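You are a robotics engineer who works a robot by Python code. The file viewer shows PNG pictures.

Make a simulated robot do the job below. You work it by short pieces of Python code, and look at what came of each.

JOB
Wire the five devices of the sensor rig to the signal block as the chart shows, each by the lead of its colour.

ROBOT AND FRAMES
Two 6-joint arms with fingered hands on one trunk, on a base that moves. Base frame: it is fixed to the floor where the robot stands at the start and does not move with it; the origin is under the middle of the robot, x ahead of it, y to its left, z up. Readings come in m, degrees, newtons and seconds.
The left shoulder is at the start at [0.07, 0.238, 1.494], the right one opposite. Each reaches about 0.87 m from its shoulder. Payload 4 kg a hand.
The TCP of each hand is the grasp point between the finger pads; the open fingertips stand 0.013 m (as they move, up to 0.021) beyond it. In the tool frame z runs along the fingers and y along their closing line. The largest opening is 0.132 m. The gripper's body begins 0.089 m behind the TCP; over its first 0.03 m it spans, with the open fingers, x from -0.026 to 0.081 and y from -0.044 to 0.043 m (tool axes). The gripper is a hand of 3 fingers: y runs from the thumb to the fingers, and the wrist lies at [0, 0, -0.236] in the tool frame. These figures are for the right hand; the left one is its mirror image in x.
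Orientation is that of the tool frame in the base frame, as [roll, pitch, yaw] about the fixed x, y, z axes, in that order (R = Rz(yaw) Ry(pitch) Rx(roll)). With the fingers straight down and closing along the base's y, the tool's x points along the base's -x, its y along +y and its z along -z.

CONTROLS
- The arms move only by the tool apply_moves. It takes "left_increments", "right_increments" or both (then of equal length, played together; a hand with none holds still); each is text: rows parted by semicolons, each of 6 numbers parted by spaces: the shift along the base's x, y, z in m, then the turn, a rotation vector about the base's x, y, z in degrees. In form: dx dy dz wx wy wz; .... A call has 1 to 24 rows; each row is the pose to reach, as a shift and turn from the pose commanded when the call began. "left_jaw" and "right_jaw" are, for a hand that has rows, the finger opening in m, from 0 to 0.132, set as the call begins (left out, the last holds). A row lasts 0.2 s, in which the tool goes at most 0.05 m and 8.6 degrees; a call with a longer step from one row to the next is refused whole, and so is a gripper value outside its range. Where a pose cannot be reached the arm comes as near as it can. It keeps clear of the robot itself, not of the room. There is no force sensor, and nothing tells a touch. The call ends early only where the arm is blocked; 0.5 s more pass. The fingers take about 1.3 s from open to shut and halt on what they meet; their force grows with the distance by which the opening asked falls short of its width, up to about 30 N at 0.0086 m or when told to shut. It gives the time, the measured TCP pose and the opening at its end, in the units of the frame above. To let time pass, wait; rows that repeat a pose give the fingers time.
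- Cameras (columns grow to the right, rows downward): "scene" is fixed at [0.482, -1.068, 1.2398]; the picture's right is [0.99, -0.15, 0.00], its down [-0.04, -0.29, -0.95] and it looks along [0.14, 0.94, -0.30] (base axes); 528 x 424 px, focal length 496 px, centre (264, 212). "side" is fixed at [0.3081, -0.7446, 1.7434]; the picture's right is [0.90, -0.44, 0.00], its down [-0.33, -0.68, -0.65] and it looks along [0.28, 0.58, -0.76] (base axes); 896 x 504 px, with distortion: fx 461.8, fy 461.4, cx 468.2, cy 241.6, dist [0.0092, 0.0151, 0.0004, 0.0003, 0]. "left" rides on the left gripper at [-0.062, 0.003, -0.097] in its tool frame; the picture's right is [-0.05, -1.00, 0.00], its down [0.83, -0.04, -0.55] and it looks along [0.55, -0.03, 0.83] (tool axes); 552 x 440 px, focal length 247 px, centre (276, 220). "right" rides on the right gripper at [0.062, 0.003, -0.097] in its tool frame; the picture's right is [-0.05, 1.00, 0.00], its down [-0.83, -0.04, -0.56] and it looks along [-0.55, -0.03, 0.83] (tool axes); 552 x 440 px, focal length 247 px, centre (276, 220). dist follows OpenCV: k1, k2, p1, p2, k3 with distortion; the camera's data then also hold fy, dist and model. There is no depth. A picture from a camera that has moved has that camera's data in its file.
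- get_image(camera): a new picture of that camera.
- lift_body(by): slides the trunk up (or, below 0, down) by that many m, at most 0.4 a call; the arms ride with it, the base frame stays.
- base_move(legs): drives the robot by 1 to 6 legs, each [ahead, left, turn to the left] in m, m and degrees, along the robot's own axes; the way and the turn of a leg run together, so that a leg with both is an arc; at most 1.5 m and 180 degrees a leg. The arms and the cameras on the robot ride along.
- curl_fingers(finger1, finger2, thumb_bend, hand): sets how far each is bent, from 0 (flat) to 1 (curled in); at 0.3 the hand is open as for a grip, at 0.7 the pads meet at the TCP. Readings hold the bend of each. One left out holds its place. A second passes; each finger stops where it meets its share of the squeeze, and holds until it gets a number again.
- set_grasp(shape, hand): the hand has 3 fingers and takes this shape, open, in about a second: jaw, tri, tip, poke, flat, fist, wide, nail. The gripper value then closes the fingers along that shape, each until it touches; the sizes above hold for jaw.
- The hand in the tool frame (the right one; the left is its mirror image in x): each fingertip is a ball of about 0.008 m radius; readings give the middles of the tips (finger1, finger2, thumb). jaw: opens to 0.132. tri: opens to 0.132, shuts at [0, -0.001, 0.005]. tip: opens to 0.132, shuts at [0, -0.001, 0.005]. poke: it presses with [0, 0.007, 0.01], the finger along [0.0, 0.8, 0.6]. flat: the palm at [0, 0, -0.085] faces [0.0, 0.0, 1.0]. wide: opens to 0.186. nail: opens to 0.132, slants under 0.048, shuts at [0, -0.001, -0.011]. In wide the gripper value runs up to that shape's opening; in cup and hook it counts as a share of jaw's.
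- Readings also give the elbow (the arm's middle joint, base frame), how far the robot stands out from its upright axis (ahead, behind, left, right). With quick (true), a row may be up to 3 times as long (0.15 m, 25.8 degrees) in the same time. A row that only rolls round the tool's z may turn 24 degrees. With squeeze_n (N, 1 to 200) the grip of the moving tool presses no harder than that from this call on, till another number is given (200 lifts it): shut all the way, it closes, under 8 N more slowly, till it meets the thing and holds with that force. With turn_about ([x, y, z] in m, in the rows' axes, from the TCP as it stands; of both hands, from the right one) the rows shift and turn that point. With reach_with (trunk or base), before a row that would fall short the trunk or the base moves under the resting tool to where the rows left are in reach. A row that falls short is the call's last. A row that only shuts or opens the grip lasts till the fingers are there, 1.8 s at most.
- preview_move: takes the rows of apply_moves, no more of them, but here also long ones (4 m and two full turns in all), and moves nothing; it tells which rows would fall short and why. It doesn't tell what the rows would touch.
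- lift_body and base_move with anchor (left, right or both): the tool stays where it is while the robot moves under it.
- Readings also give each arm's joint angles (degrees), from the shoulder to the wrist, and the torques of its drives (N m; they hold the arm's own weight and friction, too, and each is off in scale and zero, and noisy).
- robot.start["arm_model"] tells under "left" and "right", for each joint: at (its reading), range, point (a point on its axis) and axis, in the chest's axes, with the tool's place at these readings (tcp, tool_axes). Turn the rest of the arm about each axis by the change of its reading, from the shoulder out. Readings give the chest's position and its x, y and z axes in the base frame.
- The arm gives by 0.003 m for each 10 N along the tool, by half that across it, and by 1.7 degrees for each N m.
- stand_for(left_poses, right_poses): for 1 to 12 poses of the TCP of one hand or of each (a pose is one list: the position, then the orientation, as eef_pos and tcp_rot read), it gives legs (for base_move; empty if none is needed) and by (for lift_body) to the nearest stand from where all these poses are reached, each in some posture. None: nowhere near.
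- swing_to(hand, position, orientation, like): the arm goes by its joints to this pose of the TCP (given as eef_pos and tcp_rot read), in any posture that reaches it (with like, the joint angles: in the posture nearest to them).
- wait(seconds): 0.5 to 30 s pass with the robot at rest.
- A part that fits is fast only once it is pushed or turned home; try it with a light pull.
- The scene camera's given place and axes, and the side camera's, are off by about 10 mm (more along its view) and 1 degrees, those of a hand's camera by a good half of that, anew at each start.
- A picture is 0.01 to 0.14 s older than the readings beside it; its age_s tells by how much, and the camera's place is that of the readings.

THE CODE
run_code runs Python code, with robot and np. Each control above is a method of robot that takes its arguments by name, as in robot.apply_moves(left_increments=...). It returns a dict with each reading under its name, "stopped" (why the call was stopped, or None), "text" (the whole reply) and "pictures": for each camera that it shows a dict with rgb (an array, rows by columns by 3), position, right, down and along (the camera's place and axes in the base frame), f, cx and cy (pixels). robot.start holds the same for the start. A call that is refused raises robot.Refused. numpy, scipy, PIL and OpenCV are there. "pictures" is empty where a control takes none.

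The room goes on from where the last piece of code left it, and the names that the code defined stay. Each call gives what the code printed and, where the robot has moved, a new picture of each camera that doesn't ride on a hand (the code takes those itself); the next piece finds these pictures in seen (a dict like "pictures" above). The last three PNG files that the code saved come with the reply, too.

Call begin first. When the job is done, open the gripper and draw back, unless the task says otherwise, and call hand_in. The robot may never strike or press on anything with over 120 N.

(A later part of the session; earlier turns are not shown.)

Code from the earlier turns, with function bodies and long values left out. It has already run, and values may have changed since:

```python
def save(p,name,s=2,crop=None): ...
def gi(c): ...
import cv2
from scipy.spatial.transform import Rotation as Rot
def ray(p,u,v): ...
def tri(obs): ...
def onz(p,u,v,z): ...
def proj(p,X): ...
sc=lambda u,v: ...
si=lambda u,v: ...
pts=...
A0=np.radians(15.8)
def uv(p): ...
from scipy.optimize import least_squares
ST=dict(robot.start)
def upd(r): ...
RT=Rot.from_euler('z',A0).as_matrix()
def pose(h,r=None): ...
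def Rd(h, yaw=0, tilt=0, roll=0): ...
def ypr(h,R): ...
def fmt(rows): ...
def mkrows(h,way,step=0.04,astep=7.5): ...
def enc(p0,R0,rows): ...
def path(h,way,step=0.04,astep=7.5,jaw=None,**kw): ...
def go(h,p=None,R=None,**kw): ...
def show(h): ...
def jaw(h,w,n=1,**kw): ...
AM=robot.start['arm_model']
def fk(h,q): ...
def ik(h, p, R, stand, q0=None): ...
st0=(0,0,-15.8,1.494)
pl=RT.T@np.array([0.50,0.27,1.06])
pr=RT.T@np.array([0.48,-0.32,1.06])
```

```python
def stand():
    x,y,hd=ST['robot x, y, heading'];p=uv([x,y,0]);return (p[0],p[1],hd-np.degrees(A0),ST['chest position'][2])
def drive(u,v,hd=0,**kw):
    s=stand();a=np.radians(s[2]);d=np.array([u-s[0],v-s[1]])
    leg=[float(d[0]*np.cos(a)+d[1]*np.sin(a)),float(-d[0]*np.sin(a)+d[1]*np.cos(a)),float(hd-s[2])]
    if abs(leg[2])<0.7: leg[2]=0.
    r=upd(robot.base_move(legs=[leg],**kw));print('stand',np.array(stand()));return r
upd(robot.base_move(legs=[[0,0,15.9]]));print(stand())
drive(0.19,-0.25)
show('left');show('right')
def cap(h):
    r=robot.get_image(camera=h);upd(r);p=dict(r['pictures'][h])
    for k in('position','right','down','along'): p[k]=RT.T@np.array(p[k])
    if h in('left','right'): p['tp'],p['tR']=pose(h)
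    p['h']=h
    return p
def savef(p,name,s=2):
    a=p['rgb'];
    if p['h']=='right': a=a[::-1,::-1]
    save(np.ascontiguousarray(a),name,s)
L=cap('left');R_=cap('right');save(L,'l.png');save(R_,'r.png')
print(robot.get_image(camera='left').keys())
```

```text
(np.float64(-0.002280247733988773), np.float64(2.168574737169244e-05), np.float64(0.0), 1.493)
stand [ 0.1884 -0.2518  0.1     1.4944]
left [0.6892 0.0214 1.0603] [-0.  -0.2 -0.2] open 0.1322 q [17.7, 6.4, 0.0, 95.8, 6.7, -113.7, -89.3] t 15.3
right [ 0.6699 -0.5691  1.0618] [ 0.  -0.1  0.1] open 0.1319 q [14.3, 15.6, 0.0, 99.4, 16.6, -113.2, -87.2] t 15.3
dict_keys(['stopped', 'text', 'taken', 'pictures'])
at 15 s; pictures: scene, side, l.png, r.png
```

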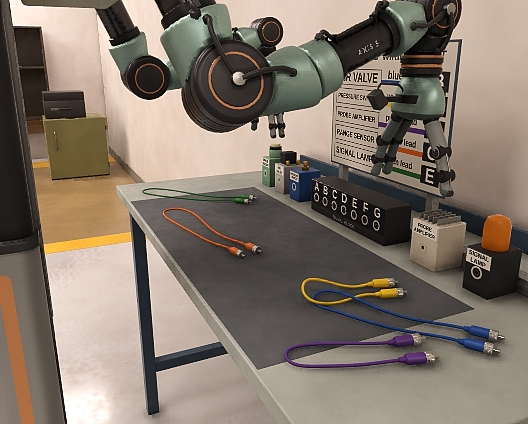

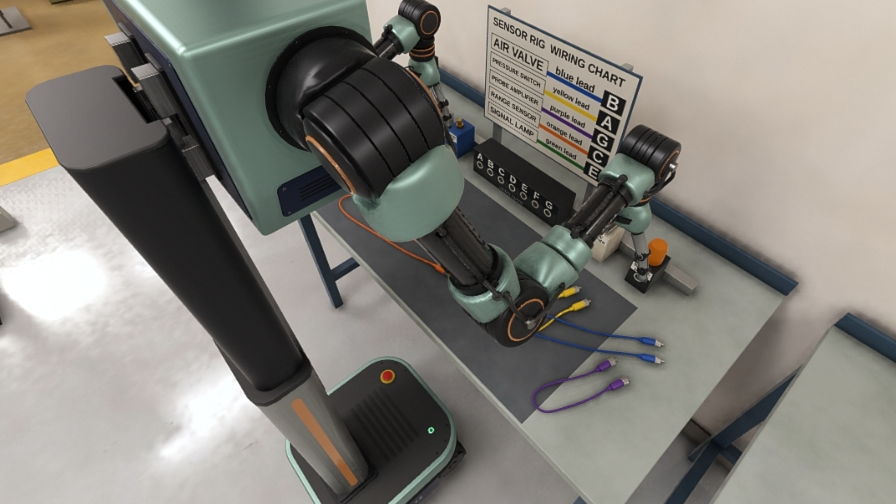

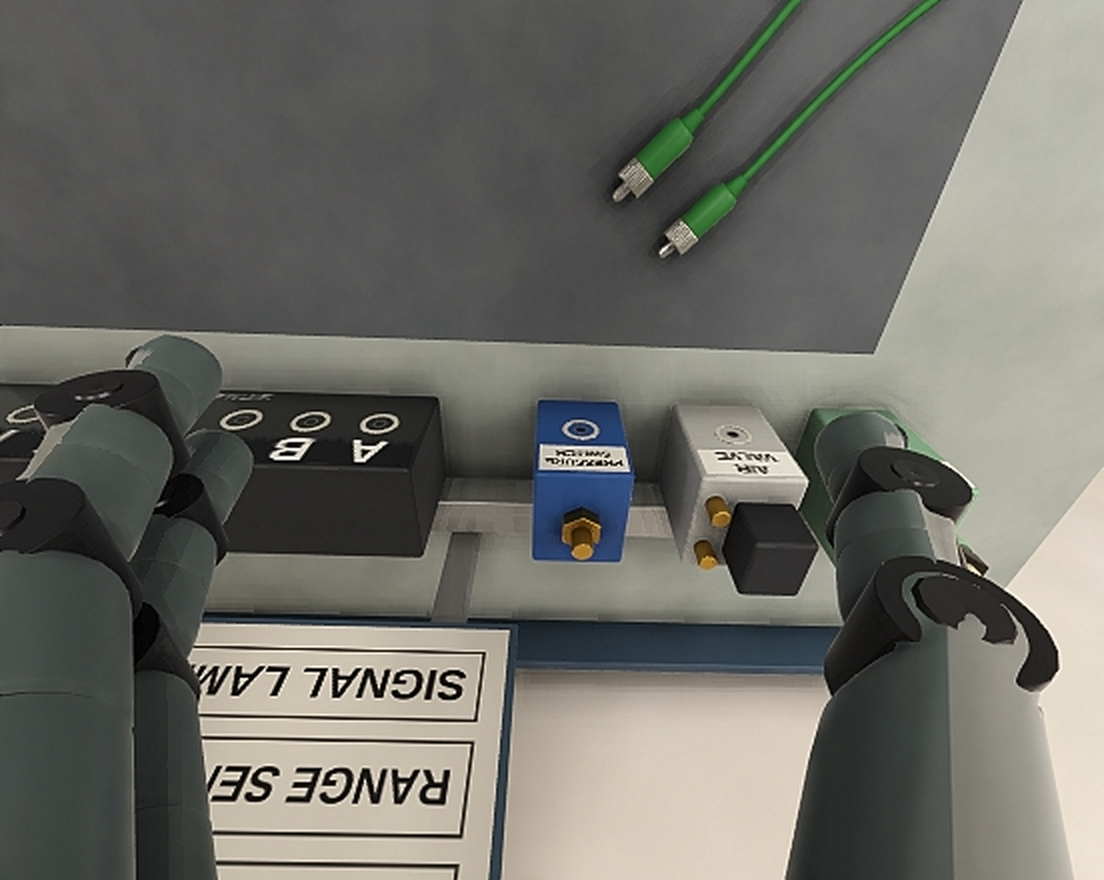

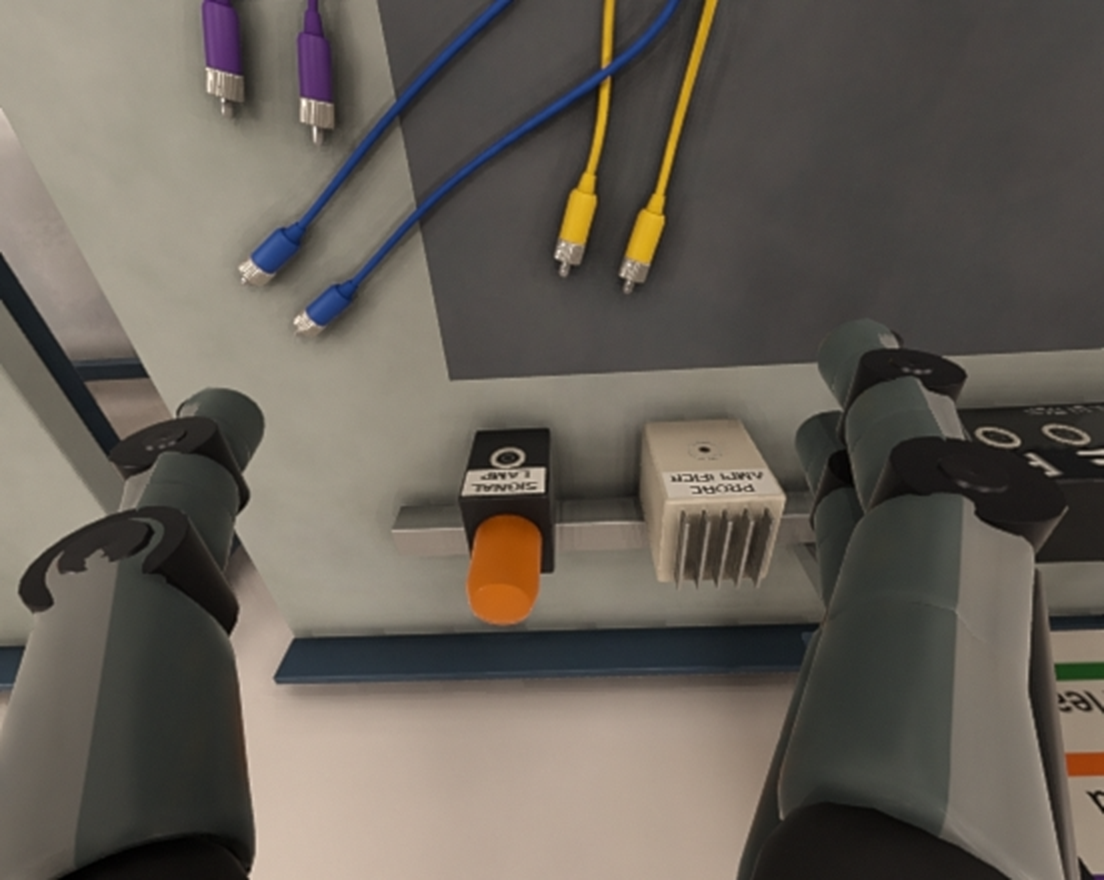

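```python
upd(robot.lift_body(by=-0.08));print(stand())
CAL={'left':[L],'right':[R_]}
posR=[((0.66,-0.55,0.97),0,0,0),((0.70,-0.53,0.93),0,10,0),((0.70,-0.60,0.94),30,15,0),((0.66,-0.50,0.94),20,25,10),((0.70,-0.40,0.93),0,0,0),((0.70,-0.42,0.95),-30,10,-10),((0.72,-0.32,0.93),0,0,0),((0.71,-0.33,0.96),25,20,-12),((0.70,-0.33,0.97),-25,5,12),((0.73,-0.47,0.92),0,0,0)]
posL=[((0.68,0.05,0.97),0,0,0),((0.70,0.12,0.93),0,10,0),((0.70,0.21,0.94),-25,15,0),((0.72,0.22,0.93),0,0,0),((0.67,0.10,0.94),20,25,10),((0.70,0.0,0.95),-30,10,-10),((0.72,-0.10,0.93),0,0,0),((0.71,-0.10,0.96),25,20,-12),((0.70,-0.08,0.97),-25,5,12),((0.73,0.06,0.92),0,0,0)]
for h,ps in(('right',posR),('left',posL)):
    for p,y,t,r in ps: print(h,p,*ik(h,p,Rd(h,y,t,r),stand()))
```

```text
(np.float64(0.18835652759886579), np.float64(-0.251799242474829), np.float64(0.09999999999999964), 1.4142)
right (0.66, -0.55, 0.97) [  13.   12.    0.   99.   13. -112.  -88.] 0.0 [ 0.36 -0.55  1.12]
right (0.7, -0.53, 0.93) [ 11.   8.   0.  94.   8. -95. -89.] 0.0 [ 0.35 -0.53  1.11]
right (0.7, -0.6, 0.94) [   9.   25.    0.   92.   33.  -88. -118.] 0.0 [ 0.33 -0.62  1.13]
right (0.66, -0.5, 0.94) [  -3.   19.    0.  107.   36.  -81. -106.] 0.0 [ 0.27 -0.59  1.11]
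right (0.7, -0.4, 0.93) [  19.  -13.    0.   83.  -12. -102.  -88.] 0.0 [ 0.39 -0.42  1.13]
right (0.7, -0.42, 0.95) [  17.  -19.    0.   86.  -33. -100.  -60.] 0.0 [ 0.37 -0.38  1.13]
right (0.72, -0.32, 0.93) [ 25. -22.   0.  71. -20. -97. -83.] 0.0 [ 0.41 -0.37  1.16]
right (0.71, -0.33, 0.96) [   8.  -23.    0.   97.  -19.  -83. -116.] 0.0329 [ 0.32 -0.36  1.13]
right (0.7, -0.33, 0.97) [ 13. -22.   0.  95. -13. -98. -65.] 0.0 [ 0.35 -0.37  1.13]
right (0.73, -0.47, 0.92) [ 24.  -2.   0.  75.  -2. -99. -89.] 0.0 [ 0.41 -0.47  1.14]
left (0.68, 0.05, 0.97) [  17.   11.    0.   94.   11. -111.  -89.] 0.0 [0.37 0.05 1.12]
left (0.7, 0.12, 0.93) [ 12.  22.   0.  89.  22. -91. -90.] 0.0 [0.34 0.11 1.13]
left (0.7, 0.21, 0.94) [  11.   38.    0.   81.   45.  -81. -121.] 0.0 [0.33 0.19 1.17]
left (0.72, 0.22, 0.93) [  28.   28.    0.   62.   24.  -93. -103.] 0.0 [0.41 0.14 1.18]
left (0.67, 0.1, 0.94) [ -1.   9.   0. 106. -10. -86. -67.] 0.0 [0.28 0.04 1.1 ]
left (0.7, 0.0, 0.95) [  17.   11.    0.   89.   25. -102. -118.] 0.0 [0.37 0.05 1.12]
left (0.72, -0.1, 0.93) [  23.  -12.    0.   77.  -11. -100.  -87.] 0.0 [ 0.4  -0.08  1.14]
left (0.71, -0.1, 0.96) [  4. -16.   0. 104. -13. -85. -71.] 0.0 [ 0.31 -0.1   1.11]
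left (0.7, -0.08, 0.97) [  13.  -19.    0.   96.  -28.  -99. -119.] 0.0 [ 0.35 -0.12  1.13]
left (0.73, 0.06, 0.92) [ 25.   9.   0.  73.   9. -98. -93.] 0.0 [0.41 0.04 1.14]
at 17 s; pictures: scene, side
```

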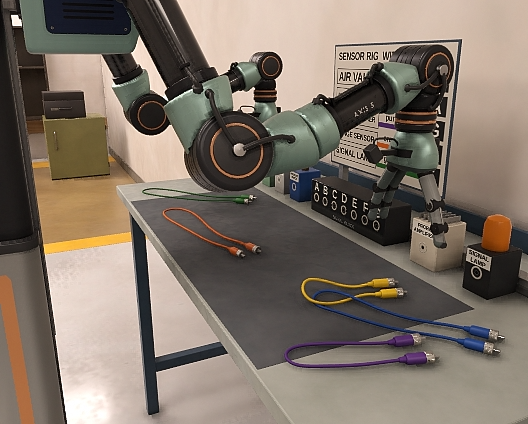

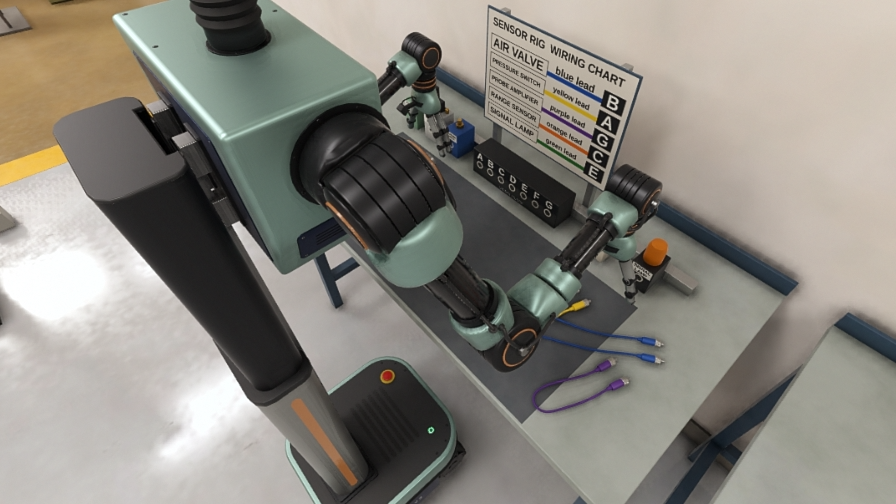

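```python
posR[7]=((0.71,-0.38,0.96),25,20,-8)
for h,ps,back in(('right',posR,(0.68,-0.55,0.97)),('left',posL,(0.68,0.05,0.97))):
    for p,y,t,r in ps:
        ok=go(h,p,Rd(h,y,t,r)); upd(robot.wait(seconds=0.5)); CAL[h].append(cap(h))
        if not ok: break
    go(h,back,Rd(h))
def flip(p): return np.ascontiguousarray(p['rgb'][::-1,::-1])
def sheet(ims,name,cols=4,s=1):
    ims=list(ims)
    while len(ims)%cols: ims.append(np.zeros_like(ims[0]))
    save(np.vstack([np.hstack(ims[i:i+cols]) for i in range(0,len(ims),cols)]),name,s)
sheet([flip(p) for p in CAL['right']],'r.png',4,0.9);sheet([flip(p) for p in CAL['left']],'l.png',4,0.9)
show('left');show('right');print(stand())
```

```text
short by 0.022611625310550557 time: 24.4
left_eef_pos: [0.6564, 0.2094, 0.9825]
left_tcp_rot: [179.8, 0.2, 15.8]
left_opening: 0.1322
left_shape: jaw
left_bend: [0.3, 0.3, 0.3]
left_fingertips: [[-0.0119, 0.0737, 0.0048], [0.0118, 0.0741, 0.0053], [-0.0001, -0.0748, 0.0037]]
left_joint angles: [17.8, 6.4, 0.0, 95.8, 6.7, -113.6,
short by 0.011388647206638207 time: 41.4
left_eef_pos: [0.7158, 0.1098, 0.9335]
left_tcp_rot: [178.4, -0.9, 12.0]
left_opening: 0.1322
left_shape: jaw
left_bend: [0.3, 0.3, 0.3]
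left_fingertips: [[-0.0119, 0.0737, 0.0048], [0.0118, 0.0741, 0.0053], [-0.0001, -0.0748, 0.0037]]
left_joint angles: [20.5, -10.1, 0.0, 82.1, -7.8, -10
left [0.6787 0.0524 0.9684] [ 0.1 -0.1  0.4] open 0.1322 q [15.3, 11.5, 0.0, 95.9, 11.5, -111.1, -88.9] t 43.2
right [ 0.6802 -0.5496  0.9687] [-0.1 -0.   0.1] open 0.132 q [15.4, 11.2, 0.0, 96.0, 11.8, -111.2, -88.6] t 43.2
(np.float64(0.18835652759886579), np.float64(-0.251799242474829), np.float64(0.09999999999999964), 1.4142)
at 43 s; pictures: scene, side, r.png, l.png
```

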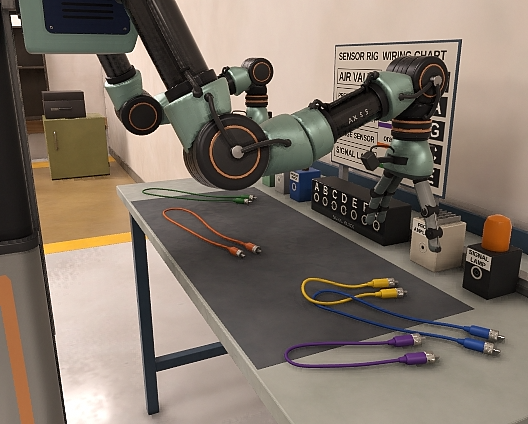

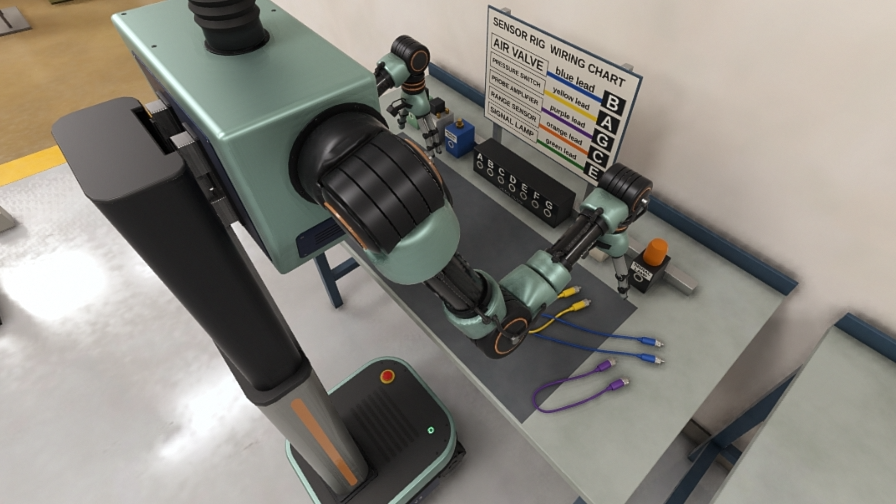

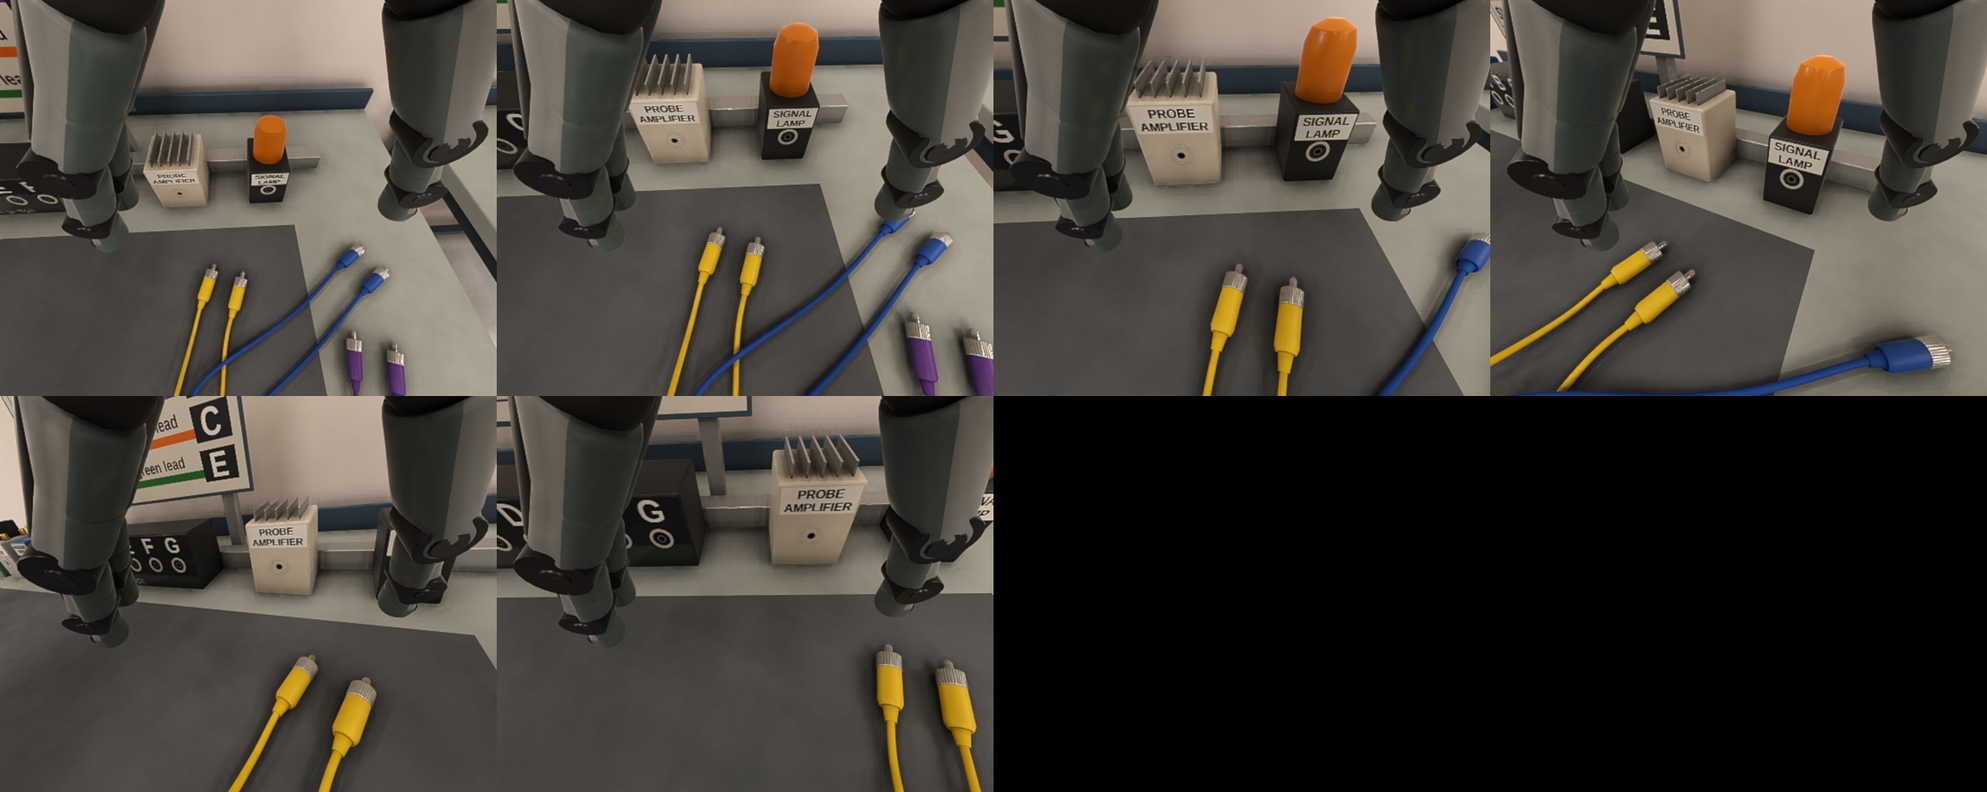

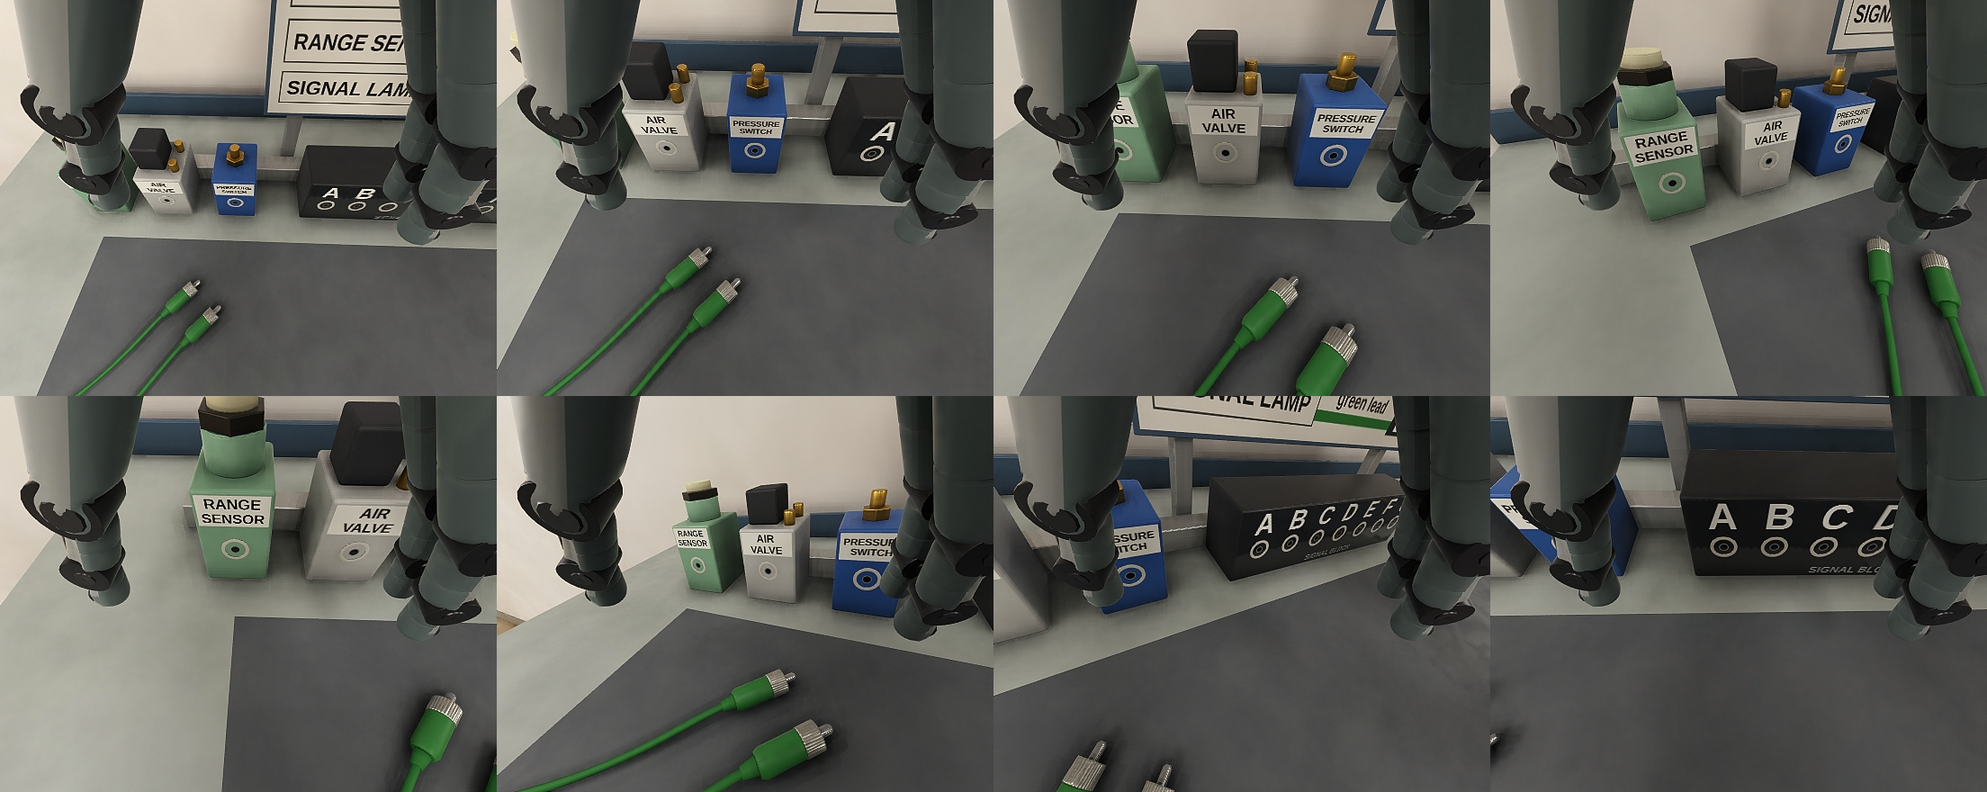

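```python
import re
def why(r):
    keys=('time','left_','right_','trunk travel','robot x','stands out','chest')
    return [l for l in r['text'].split('\n') if not l.startswith(keys)]
def prev(h,way):
    p0,R0,rows=mkrows(h,way,0.1,20);r=robot.preview_move(**{h+'_increments':enc(p0,R0,rows[:24])});return r['text']
print(prev('right',[((0.66,-0.50,0.94),Rd('right',20,25,10)),((0.70,-0.40,0.93),Rd('right'))]))
print(prev('left',[((0.70,0.0,0.95),Rd('left',-30,10,-10)),((0.72,-0.10,0.93),Rd('left'))]))
for h in CAL:
    for p in CAL[h]: print(h,p['tp'],ypr(h,p['tR']).round(1),p['tR'].T@(p['position']-p['tp']),p['tR'].T@p['along'],p['tR'].T@p['right'])
SOCK={k:uv(tri([sc(*pts[k][0]),si(*pts[k][1])])[0]) for k in['range','valve','press','A','B','C','E','G','amp','lamp']}
SOCK['D']=(SOCK['C']+SOCK['E'])/2;SOCK['F']=(SOCK['G']+SOCK['E'])/2
def rect(p,c,e1,e2,half=0.03,res=0.0004):
    g=np.arange(-half,half+1e-9,res);a,b=np.meshgrid(g,g)
    X=np.array(c)+a[...,None]*np.array(e1)+b[...,None]*np.array(e2);m=proj(p,X).astype(np.float32)
    return cv2.remap(p['rgb'],m[...,0]-0.5,m[...,1]-0.5,cv2.INTER_CUBIC)
sheet([rect(p,SOCK[k],(0,-1,0),(0,0,-1)) for k in['range','valve','press','A','B','C'] for p in CAL['left']],'l.png',8,1.2)
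sheet([rect(p,SOCK[k],(0,-1,0),(0,0,-1)) for k in['F','G','amp','lamp'] for p in CAL['right']],'r.png',6,1.2)
```

```text
right hand would fall short: row 4 (row 4: the arm would meet the robot's body; short by 0.021 m and 7.0 degrees; no clear posture reaches the last pose from here; it does with the base 0.071 m ahead and 0.071 to the left; it does with the tool turned by [-4.0, 14.0, 0.0] degrees about the base axes; with reach_with the robot looks for a place from which the rows are in reach)
right fingertips at the last pose, as now bent (base frame): [[0.751, -0.126, 0.927], [0.774, -0.12, 0.927], [0.804, -0.266, 0.928]]
left hand would fall short: row 4 (row 4: the arm would meet the robot's body; short by 0.013 m and 4.0 degrees; no clear posture reaches the last pose from here; it does with the base -0.071 m ahead and -0.071 to the left; it does with the tool turned by [-7.0, -13.0, 0.0] degrees about the base axes; with reach_with the robot looks for a place from which the rows are in reach)
left fingertips at the last pose, as now bent (base frame): [[0.729, 0.024, 0.927], [0.752, 0.03, 0.927], [0.7, 0.171, 0.928]]
left [0.6892 0.0214 1.0603] [-0.  -0.2 -0.2] [-0.0632  0.0031 -0.098 ] [ 0.5536 -0.0309  0.8323] [-0.0525 -0.9986 -0.0022]
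left [0.6791 0.0495 0.9731] [-0.  -0.2 -0.2] [-0.0624  0.0026 -0.0968] [ 0.5531 -0.0315  0.8325] [-0.054  -0.9985 -0.002 ]
left [0.701  0.1205 0.9293] [ 0.1 10.1  0.2] [-0.0621  0.0027 -0.0976] [ 0.5532 -0.0277  0.8326] [-0.052  -0.9987  0.0013]
left [0.6988 0.2097 0.939 ] [-25.1  15.    0.1] [-0.0625  0.0035 -0.0971] [ 0.5548 -0.0274  0.8315] [-0.0522 -0.9987  0.0019]
left [0.7204 0.22   0.9308] [-0.3 -0.   0.1] [-0.062   0.0022 -0.0977] [ 0.5543 -0.0303  0.8318] [-0.0551 -0.9985  0.0003]
left [0.6695 0.0984 0.9413] [20.2 25.1  9.6] [-0.0632  0.0029 -0.0967] [ 0.5525 -0.0303  0.833 ] [-0.0516 -0.9986 -0.0021]
left [0.7004 0.0031 0.9463] [-30.   10.   -9.7] [-0.0615  0.0035 -0.0982] [ 0.5533 -0.031   0.8324] [-0.0537 -0.9985 -0.0015]
left [ 0.7187 -0.0894  0.9334] [-3.8  1.  -1.9] [-0.0625  0.0017 -0.0964] [ 0.5535 -0.0298  0.8323] [-0.0501 -0.9988 -0.0024]
right [ 0.6699 -0.5691  1.0618] [ 0.  -0.1  0.1] [ 0.0612  0.0037 -0.0979] [-0.5543 -0.0284  0.8318] [-0.0513  0.9987  0.0001]
right [ 0.6609 -0.5505  0.9696] [ 0.  -0.1  0.1] [ 0.0622  0.005  -0.0963] [-0.5552 -0.0285  0.8313] [-0.0514  0.9986 -0.    ]
right [ 0.6997 -0.528   0.9288] [ 0.1 10.1 -0.1] [ 0.062   0.0042 -0.0966] [-0.5541 -0.031   0.8319] [-0.0534  0.9987  0.0015]
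right [ 0.6999 -0.5998  0.9408] [29.8 14.9 -0.1] [ 0.062   0.0018 -0.0982] [-0.5542 -0.0254  0.8319] [-0.0493  0.9987 -0.0022]
right [ 0.6611 -0.5023  0.9395] [20.2 25.   9.9] [ 0.0613  0.005  -0.0975] [-0.5549 -0.0298  0.8315] [-0.0505  0.9987  0.0021]
right [ 0.6907 -0.4199  0.9323] [4.2 4.9 2.8] [ 0.0617  0.0037 -0.0964] [-0.5558 -0.0287  0.8309] [-0.051   0.9987  0.0004]
at 43 s; pictures: scene, side, l.png, r.png
```

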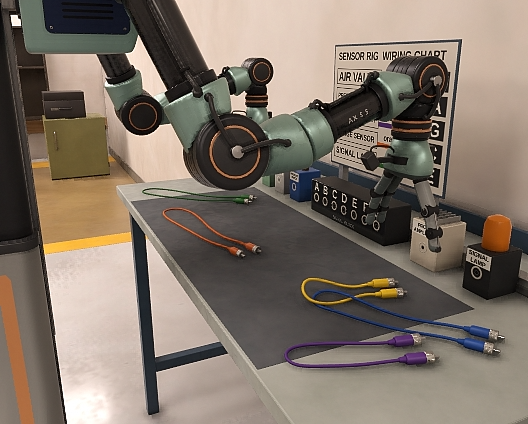

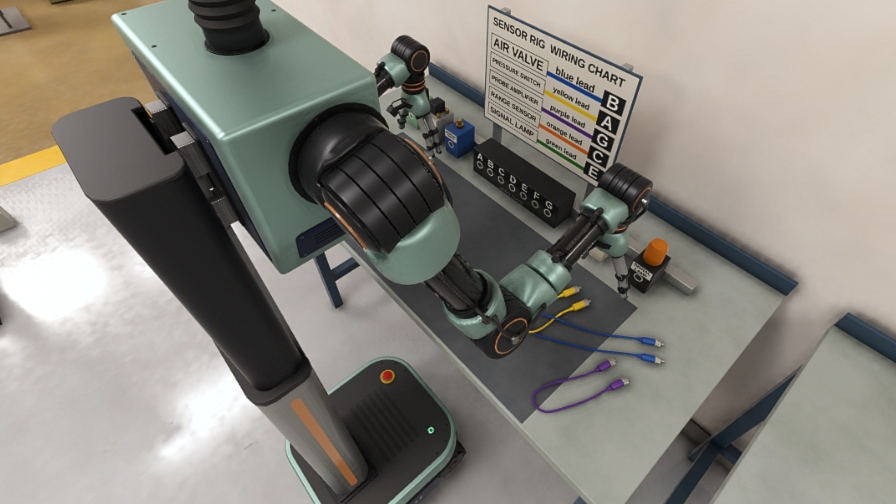

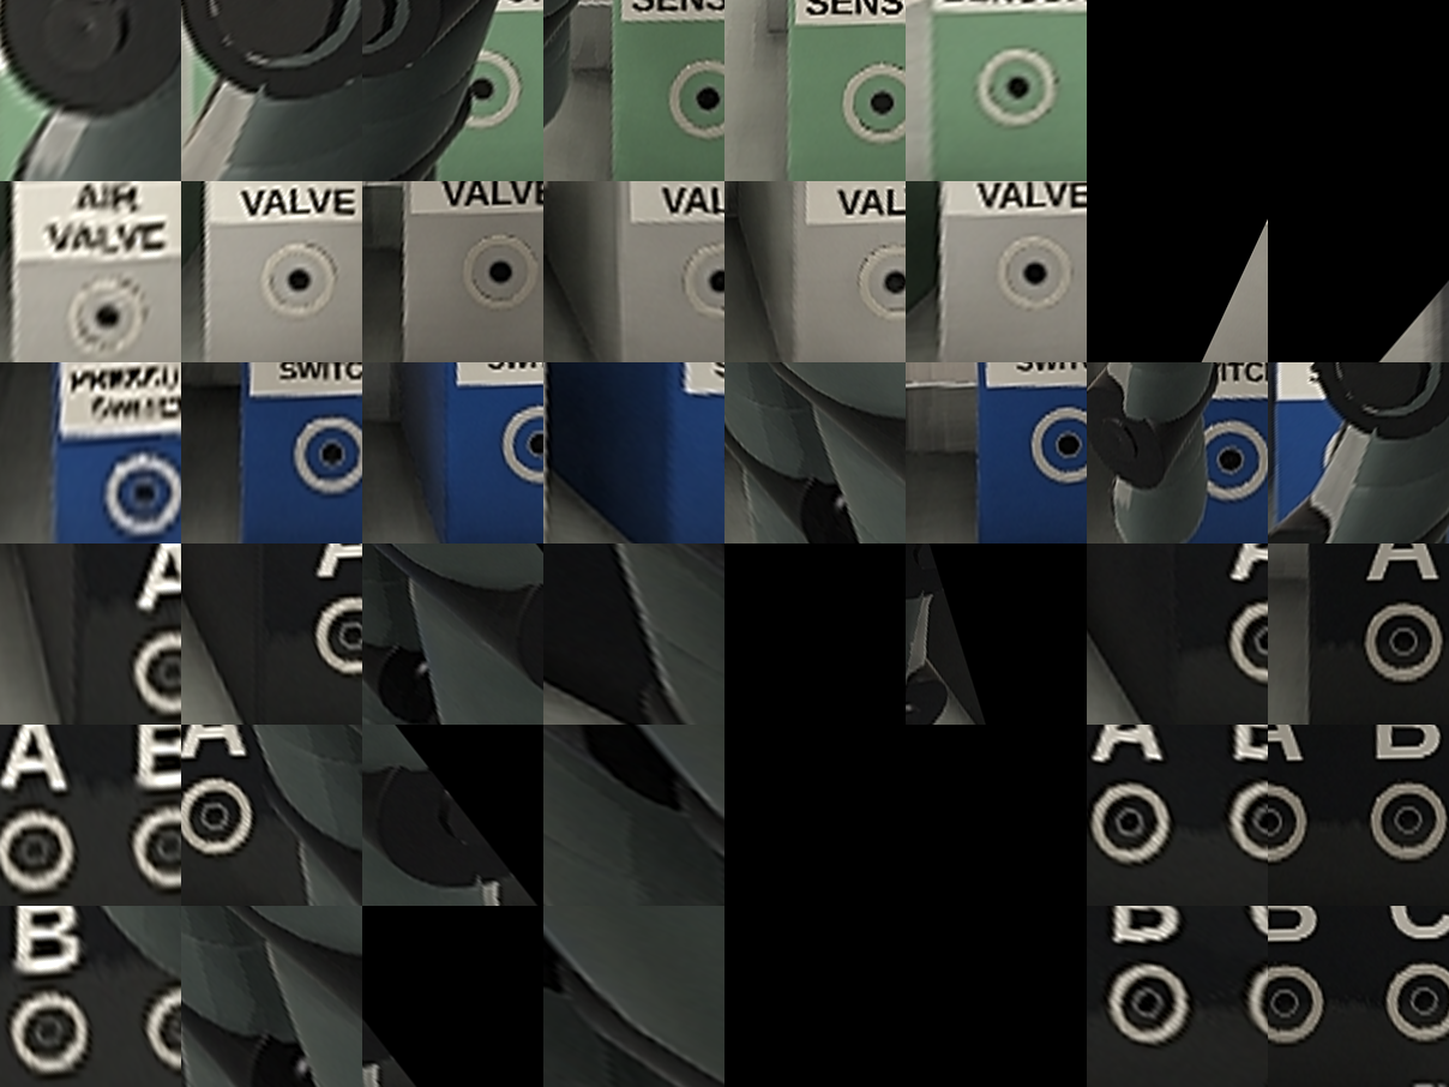

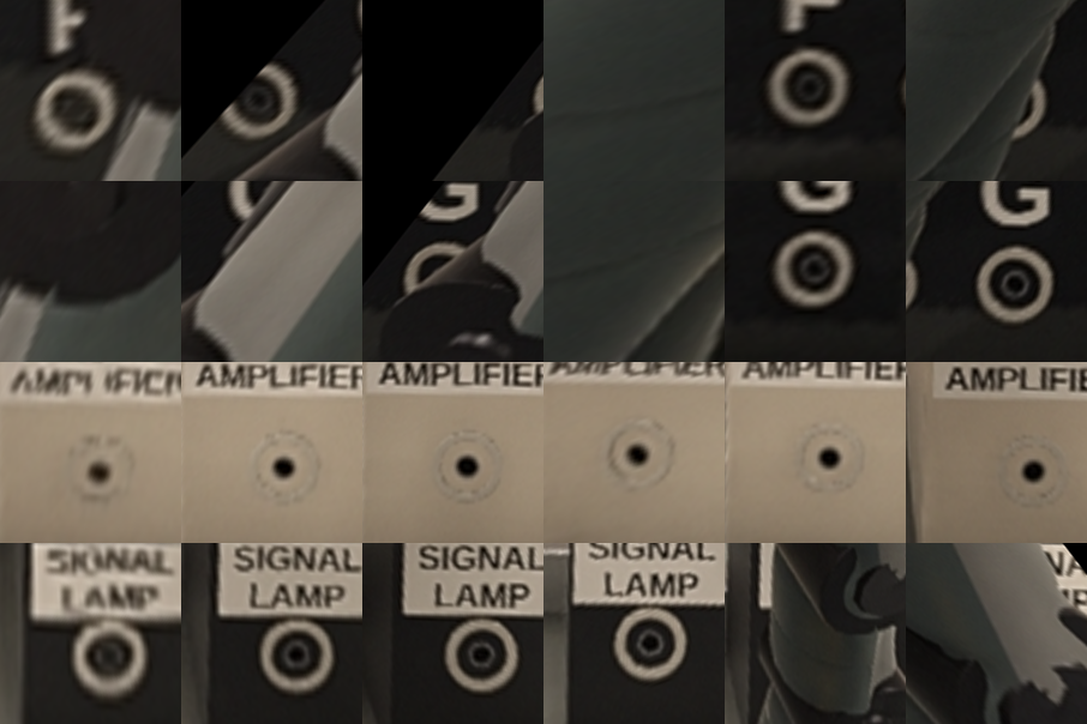

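```python
from scipy.optimize import minimize
from scipy.ndimage import map_coordinates
MOUNT={h:np.zeros(6) for h in('left','right')}   # correction in camera axes
def cam(p,m=None):
    m=MOUNT[p['h']] if m is None else m
    B=np.stack([p['right'],p['down'],p['along']],1);U,_,V=np.linalg.svd(B);B=U@V
    q=dict(p);q['position']=p['position']+B@m[:3];B=B@Rot.from_rotvec(m[3:6]).as_matrix()
    q['right'],q['down'],q['along']=B.T;return q
def gray(p):
    if 'g' not in p: p['g']=p['rgb'].astype(float).mean(2)
    return p['g']
RR=np.arange(0.001,0.0146,0.0005);TH=np.linspace(0,2*np.pi,40,endpoint=False)
OFF=np.stack([0*np.outer(RR,TH),np.outer(RR,np.cos(TH)),np.outer(RR,np.sin(TH))],-1)
def sym(g,q,c,order=1):
    m=proj(q,np.array(c)[...,None,None,:]+OFF)
    I=map_coordinates(g,[m[...,1]-.5,m[...,0]-.5],order=order,cval=np.nan)
    mu=I.mean(-1);w=((I-mu[...,None])**2).mean((-1,-2));b=mu.var(-1)
    return np.nan_to_num(b/(b+w+10))
def findsock(p,c,rng=0.012):
    q=cam(p);g=gray(p);s=np.arange(-rng,rng+1e-6,0.001);a,b=np.meshgrid(s,s)
    Cn=np.array(c)+np.stack([0*a,a,b],-1).reshape(-1,3);sc_=sym(g,q,Cn);c0=Cn[sc_.argmax()]
    r=minimize(lambda x:-sym(g,q,c0+np.r_[0,x]*1e-3),[0,0],method='Nelder-Mead',options=dict(initial_simplex=[[0,0],[.5,0],[0,.5]],xatol=.01))
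    X=c0+np.r_[0,r.x]*1e-3;return X,proj(q,X),-r.fun
for k in SOCK:
    SOCK[k]=SOCK[k]+np.array([0,{'range':-.014,'valve':-.016,'press':-.02,'A':-.021,'B':-.02,'C':-.02,'D':-.015,'E':-.01,'F':0,'G':-.003,'amp':-.006,'lamp':-.008}[k],-.002])
def getobs(h,views,rng=0.016,thr=0.62):
    O=[]
    for i,p in enumerate(views):
        q=cam(p)
        for k,c in SOCK.items():
            if (c-q['position'])@q['along']<0.05: continue
            m=proj(q,c)
            if not(10<m[0]<542 and 10<m[1]<430) or abs(c[1]-q['position'][1])>0.22: continue
            X,px,s=findsock(p,c,rng)
            if s>thr: O.append((i,k,px,s,X))
    return O
OBS={h:getobs(h,CAL[h]) for h in CAL}
for h in OBS:
    for o in sorted(OBS[h],key=lambda o:o[1]): print(h,o[0],o[1],o[2].round(1),round(o[3],2),o[4])
```

```text
left 0 A [189.8 211.8] 0.95 [ 0.8083 -0.0896  0.8721]
left 1 A [134.9 269. ] 0.96 [ 0.8083 -0.0892  0.8846]
left 6 A [256.4 269.3] 0.95 [ 0.8083 -0.0926  0.8826]
left 7 A [292.4 271.9] 0.95 [ 0.8083 -0.0771  0.8825]
left 0 B [155.5 210.7] 0.93 [ 0.8069 -0.1342  0.8754]
left 6 B [222.3 276.2] 0.95 [ 0.8069 -0.1378  0.8844]
left 7 B [236.4 271.9] 0.95 [ 0.8069 -0.1239  0.8845]
left 0 C [120.9 209.7] 0.92 [ 0.8081 -0.1804  0.8749]
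left 7 C [181.4 271.9] 0.95 [ 0.8081 -0.1708  0.8841]
left 7 D [127.8 271.9] 0.88 [ 0.8076 -0.2165  0.8852]
left 0 press [290.5 214.8] 0.94 [0.8072 0.0479 0.8698]
left 1 press [265.  272.6] 0.96 [0.8072 0.0456 0.8833]
left 2 press [174.2 266.8] 0.97 [0.8072 0.0365 0.8866]
left 5 press [140.8 236.2] 0.96 [0.8072 0.0416 0.8864]
left 6 press [399.7 240.2] 0.8 [0.8072 0.048  0.8813]
left 3 range [349.4 236.3] 0.98 [0.8067 0.2353 0.8809]
left 4 range [290.5 269.2] 0.96 [0.8067 0.2377 0.8794]
left 5 range [328.3 251.8] 0.97 [0.8067 0.2529 0.8848]
left 0 valve [366.5 217.2] 0.95 [0.8039 0.1523 0.8726]
left 1 valve [363.  275.2] 0.97 [0.8039 0.1488 0.8848]
left 2 valve [294.1 269.9] 0.98 [0.8039 0.142  0.8876]
left 3 valve [242.3 260.9] 0.98 [0.8039 0.1289 0.8845]
left 4 valve [158.7 266.2] 0.97 [0.8039 0.131  0.8841]
left 5 valve [250.5 245.3] 0.98 [0.8039 0.145  0.8872]
right 5 G [368.6 281.2] 0.97 [ 0.8087 -0.3263  0.882 ]
right 0 amp [352.2 224.8] 0.97 [ 0.807  -0.4705  0.8815]
right 1 amp [354.4 283.7] 0.99 [ 0.807  -0.4717  0.8832]
right 2 amp [343.3 267. ] 0.99 [ 0.807  -0.4725  0.8836]
right 3 amp [338.8 274.4] 0.98 [ 0.807  -0.4689  0.8875]
right 4 amp [241.7 250.3] 0.99 [ 0.807  -0.4724  0.8864]
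right 5 amp [202.5 284.5] 0.98 [ 0.807  -0.48    0.8819]
right 0 lamp [254.  228.9] 0.86 [ 0.8061 -0.6057  0.8826]
right 1 lamp [228.6 287.6] 0.9 [ 0.8061 -0.6077  0.883 ]
right 2 lamp [191.7 271.3] 0.92 [ 0.8061 -0.609   0.8831]
right 3 lamp [217.3 240.6] 0.9 [ 0.8061 -0.6048  0.887 ]
at 43 s; pictures: none, as the robot has not moved
```

```python
def path(h,way,step=0.04,astep=7.5,jaw=None,tol=0.006,**kw):
    p0,R0,rows=mkrows(h,way,step,astep)
    while rows:
        ch,rows=rows[:24],rows[24:]
        a={h+'_increments':enc(p0,R0,ch)}
        if jaw is not None: a[h+'_jaw']=jaw;jaw=None
        r=upd(robot.apply_moves(**a,**kw))
        e=np.linalg.norm(pose(h)[0]-ch[-1][0])
        if r['stopped'] or e>tol:
            print('short by',e,why(r));return False
        p0,R0=ch[-1]
    return True
def cap(h):
    r=robot.get_image(camera=h);p=dict(r['pictures'][h])
    for k in('position','right','down','along'): p[k]=RT.T@np.array(p[k])
    if h in('left','right'): p['tp'],p['tR']=pose(h)
    p['h']=h;p['stand']=stand()
    return p
def look(h): upd(robot.wait(seconds=0.5));return cap(h)
h='right'
for p,y,t,r in [((0.72,-0.62,0.93),0,0,0),((0.71,-0.50,0.95),-30,10,-8),((0.73,-0.47,0.92),0,0,0),((0.72,-0.44,0.95),40,5,10),((0.70,-0.58,0.93),0,35,0),((0.68,-0.55,0.97),0,0,0)]:
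    ok=go(h,p,Rd(h,y,t,r));CAL[h].append(look(h))
h='left'
for p,y,t,r in [((0.72,-0.05,0.93),0,0,0),((0.72,-0.05,0.95),-40,5,-10),((0.70,0.10,0.93),0,35,0),((0.71,0.08,0.95),35,5,10),((0.68,0.05,0.97),0,0,0)]:
    ok=go(h,p,Rd(h,y,t,r));CAL[h].append(look(h))
OBS={h:getobs(h,CAL[h],thr=0.8) for h in CAL}
NOM={'right':np.array([0.062,0.003,-0.097]),'left':np.array([-0.062,0.003,-0.097])}
def fromtcp(h,views):
    t=np.mean([p['tR'].T@(p['position']-p['tp']) for p in views],0)
    B=Rot.from_matrix([p['tR'].T@np.stack([p['right'],p['down'],p['along']],1) for p in views]).mean().as_matrix()
    out=[]
    for p in views:
        q=dict(p);q['position']=p['tp']+p['tR']@t;q['right'],q['down'],q['along']=(p['tR']@B).T;out.append(q)
    return out,t,B
def ba(h,views,O,fitf=False):
    ks=sorted({o[1] for o in O})
    def f(x):
        cs=[cam(p,x[:6]) for p in views]
        if fitf:
            for c in cs: c['f']=247+x[-1]
        r=[proj(cs[o[0]],x[6+3*ks.index(o[1]):9+3*ks.index(o[1])])-o[2] for o in O]
        return np.r_[np.ravel(r),x[:3]/0.02,x[3:6]/0.05,[(x[6+3*i]-0.807)/0.05 for i in range(len(ks))],x[-1]/10]
    s=least_squares(f,np.r_[np.zeros(6),np.ravel([SOCK[k] for k in ks]),0],loss='soft_l1',f_scale=0.7,x_scale='jac')
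    res=s.fun[:2*len(O)].reshape(-1,2);cov=np.linalg.inv(s.jac.T@s.jac)*res.var()
    print(h,'rms',res.std(0),'mount mm',s.x[:3]*1e3,'deg',np.degrees(s.x[3:6]),'sd',np.sqrt(np.diag(cov))[:3]*1e3,'f',s.x[-1])
    return s.x[:6],{k:s.x[6+3*i:9+3*i] for i,k in enumerate(ks)},res
for h in CAL:
    for views in (fromtcp(h,CAL[h])[0],CAL[h]):
        m,S_,res=ba(h,views,OBS[h])
    for k in S_: print('  ',k,S_[k],sum(o[1]==k for o in OBS[h]))
    print([(o[0],o[1],r.round(1)) for o,r in zip(OBS[h],res) if np.abs(r).max()>0.7])
```

```text
left rms [0.5598 0.6044] mount mm [ 4.7629 -1.9182  7.2345] deg [-0.0221  0.17    0.0295] sd [0.7138 1.3152 0.8763] f 0.0
left rms [0.5282 0.5367] mount mm [ 3.7815 -4.3183 10.0268] deg [ 0.1369 -0.0868  0.2552] sd [0.6837 1.3918 0.8099] f 0.0
   A [ 0.7912 -0.0749  0.8893] 7
   B [ 0.7909 -0.1163  0.89  ] 5
   C [ 0.791  -0.1574  0.8906] 3
   D [ 0.807  -0.212   0.8757] 1
   press [0.7899 0.0487 0.8891] 10
   range [0.7876 0.238  0.8887] 3
   valve [0.7896 0.1434 0.8884] 9
[(1, 'valve', array([-0.3, -0.9])), (1, 'press', array([-0.3, -1. ])), (1, 'A', array([-1.1, -0.9])), (2, 'valve', array([ 0.4, -1. ])), (2, 'press', array([ 0.1, -0.9])), (3, 'valve', array([1.1, 0.1])), (5, 'valve', array([-0.3,  0.9])), (5, 'press', array([-0.6,  1.4])), (6, 'press', array([ 0.6, -0.8])), (10, 'valve', array([-0.7, -0.2])), (10, 'press', array([-1.3,  0.1])), (11, 'press', array([1.4, 0.4]))]
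right rms [0.7812 0.4209] mount mm [ 5.2422 -1.8363  4.1086] deg [ 0.1553 -0.0741 -0.8185] sd [1.4577 2.1366 1.321 ] f 0.0
right rms [0.6489 0.4794] mount mm [7.7442 4.332  0.3159] deg [ 0.5551 -0.3837 -0.6473] sd [1.264  1.7315 1.107 ] f 0.0
   G [ 0.7949 -0.3276  0.894 ] 2
   amp [ 0.7982 -0.4691  0.8929] 10
   lamp [ 0.8013 -0.5989  0.8914] 8
[(2, 'amp', array([-0.1,  1.1])), (2, 'lamp', array([-0.3,  0.9])), (7, 'lamp', array([ 0.8, -0.2])), (8, 'amp', array([-2.2, -0.5])), (9, 'amp', array([0.8, 0.2])), (11, 'lamp', array([-1.1,  0.1]))]
at 67 s; pictures: scene, side
```

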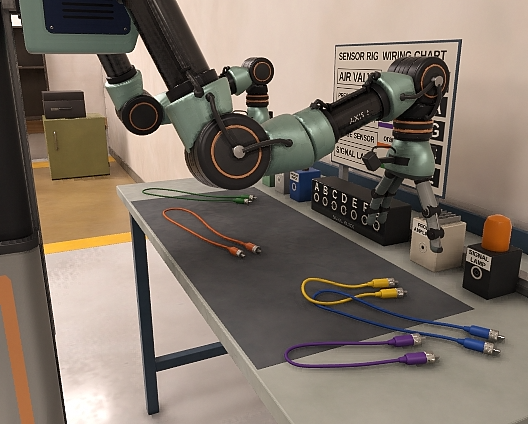

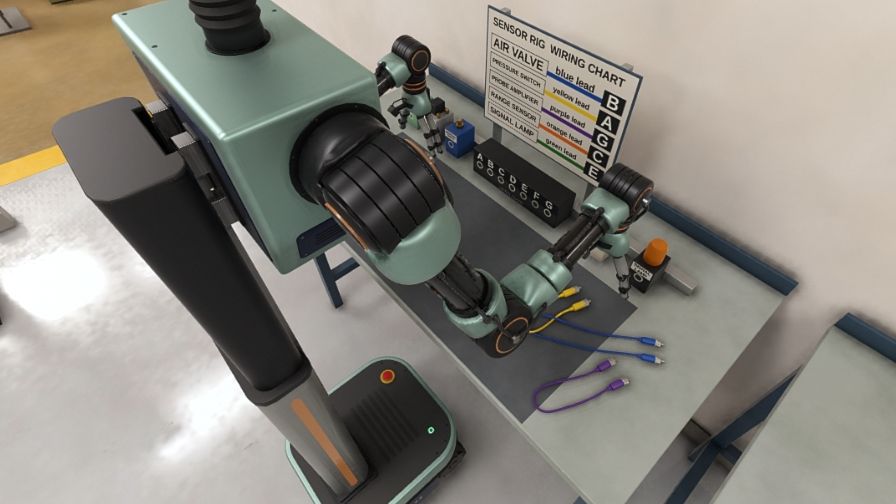

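```python
FT={'left':[],'right':[]}
for w in (0.132,0.08,0.04,0.016):
    upd(robot.apply_moves(left_increments='0 0 0 0 0 0',right_increments='0 0 0 0 0 0',left_jaw=w,right_jaw=w))
    upd(robot.wait(seconds=0.5))
    for h in FT:
        p=cap(h);p['tips']=np.array(ST[h+'_fingertips']);FT[h].append(p);print(h,w,ST[h+'_opening'],ST[h+'_fingertips'])
def drawtips(p,m,s=3):
    q=cam(p,m);im=cv2.resize(p['rgb'],None,fx=s,fy=s,interpolation=cv2.INTER_CUBIC)
    for t in p['tips']:
        X=p['tp']+p['tR']@t;d=X-q['position'];D=np.linalg.norm(d);d/=D;a=np.cross(d,[0,1,0]);a/=np.linalg.norm(a);b=np.cross(d,a)
        c=proj(q,X+0.008*(np.outer(np.cos(TH),a)+np.outer(np.sin(TH),b)))
        cv2.polylines(im,[(c*s).astype(np.int32)],True,(255,255,0),1)
    return np.ascontiguousarray(im[::-1,::-1])
mL=np.r_[4.3e-3,-3e-3,8.5e-3,0,0,0.002];mR=np.r_[6.5e-3,1e-3,2e-3,np.radians([.35,-.23,-.73])]
sheet([drawtips(p,mL)[300:900] for p in FT['left']],'l.png',1,0.8);sheet([drawtips(p,mR)[300:900] for p in FT['right']],'r.png',1,0.8)
save(gi('scene'),'sc.png',4,(330,120,480,280))
```

```text
left 0.132 0.1322 [[-0.0119, 0.0737, 0.0048], [0.0118, 0.0741, 0.0053], [-0.0001, -0.0748, 0.0037]]
right 0.132 0.132 [[0.0118, 0.0737, 0.0049], [-0.012, 0.0743, 0.0048], [0.0004, -0.0748, 0.0038]]
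left 0.08 0.0791 [[-0.0119, 0.0481, 0.0048], [0.0124, 0.0483, 0.0048], [-0.0002, -0.0495, 0.0043]]
right 0.08 0.0791 [[0.0116, 0.0475, 0.0054], [-0.0121, 0.0465, 0.0045], [0.0004, -0.049, 0.0039]]
left 0.04 0.0403 [[-0.012, 0.0279, 0.0049], [0.0112, 0.0278, 0.0044], [-0.0001, -0.0286, 0.004]]
right 0.04 0.0404 [[0.012, 0.0282, 0.0056], [-0.0124, 0.0281, 0.0057], [0.0005, -0.0288, 0.0039]]
left 0.016 0.0167 [[-0.0128, 0.0162, 0.0051], [0.011, 0.0157, 0.0047], [0.0002, -0.0176, 0.0042]]
right 0.016 0.0147 [[0.0118, 0.0154, 0.0055], [-0.0117, 0.0156, 0.0046], [0.0003, -0.017, 0.0035]]
at 75 s; pictures: scene, side, l.png, r.png, sc.png
```

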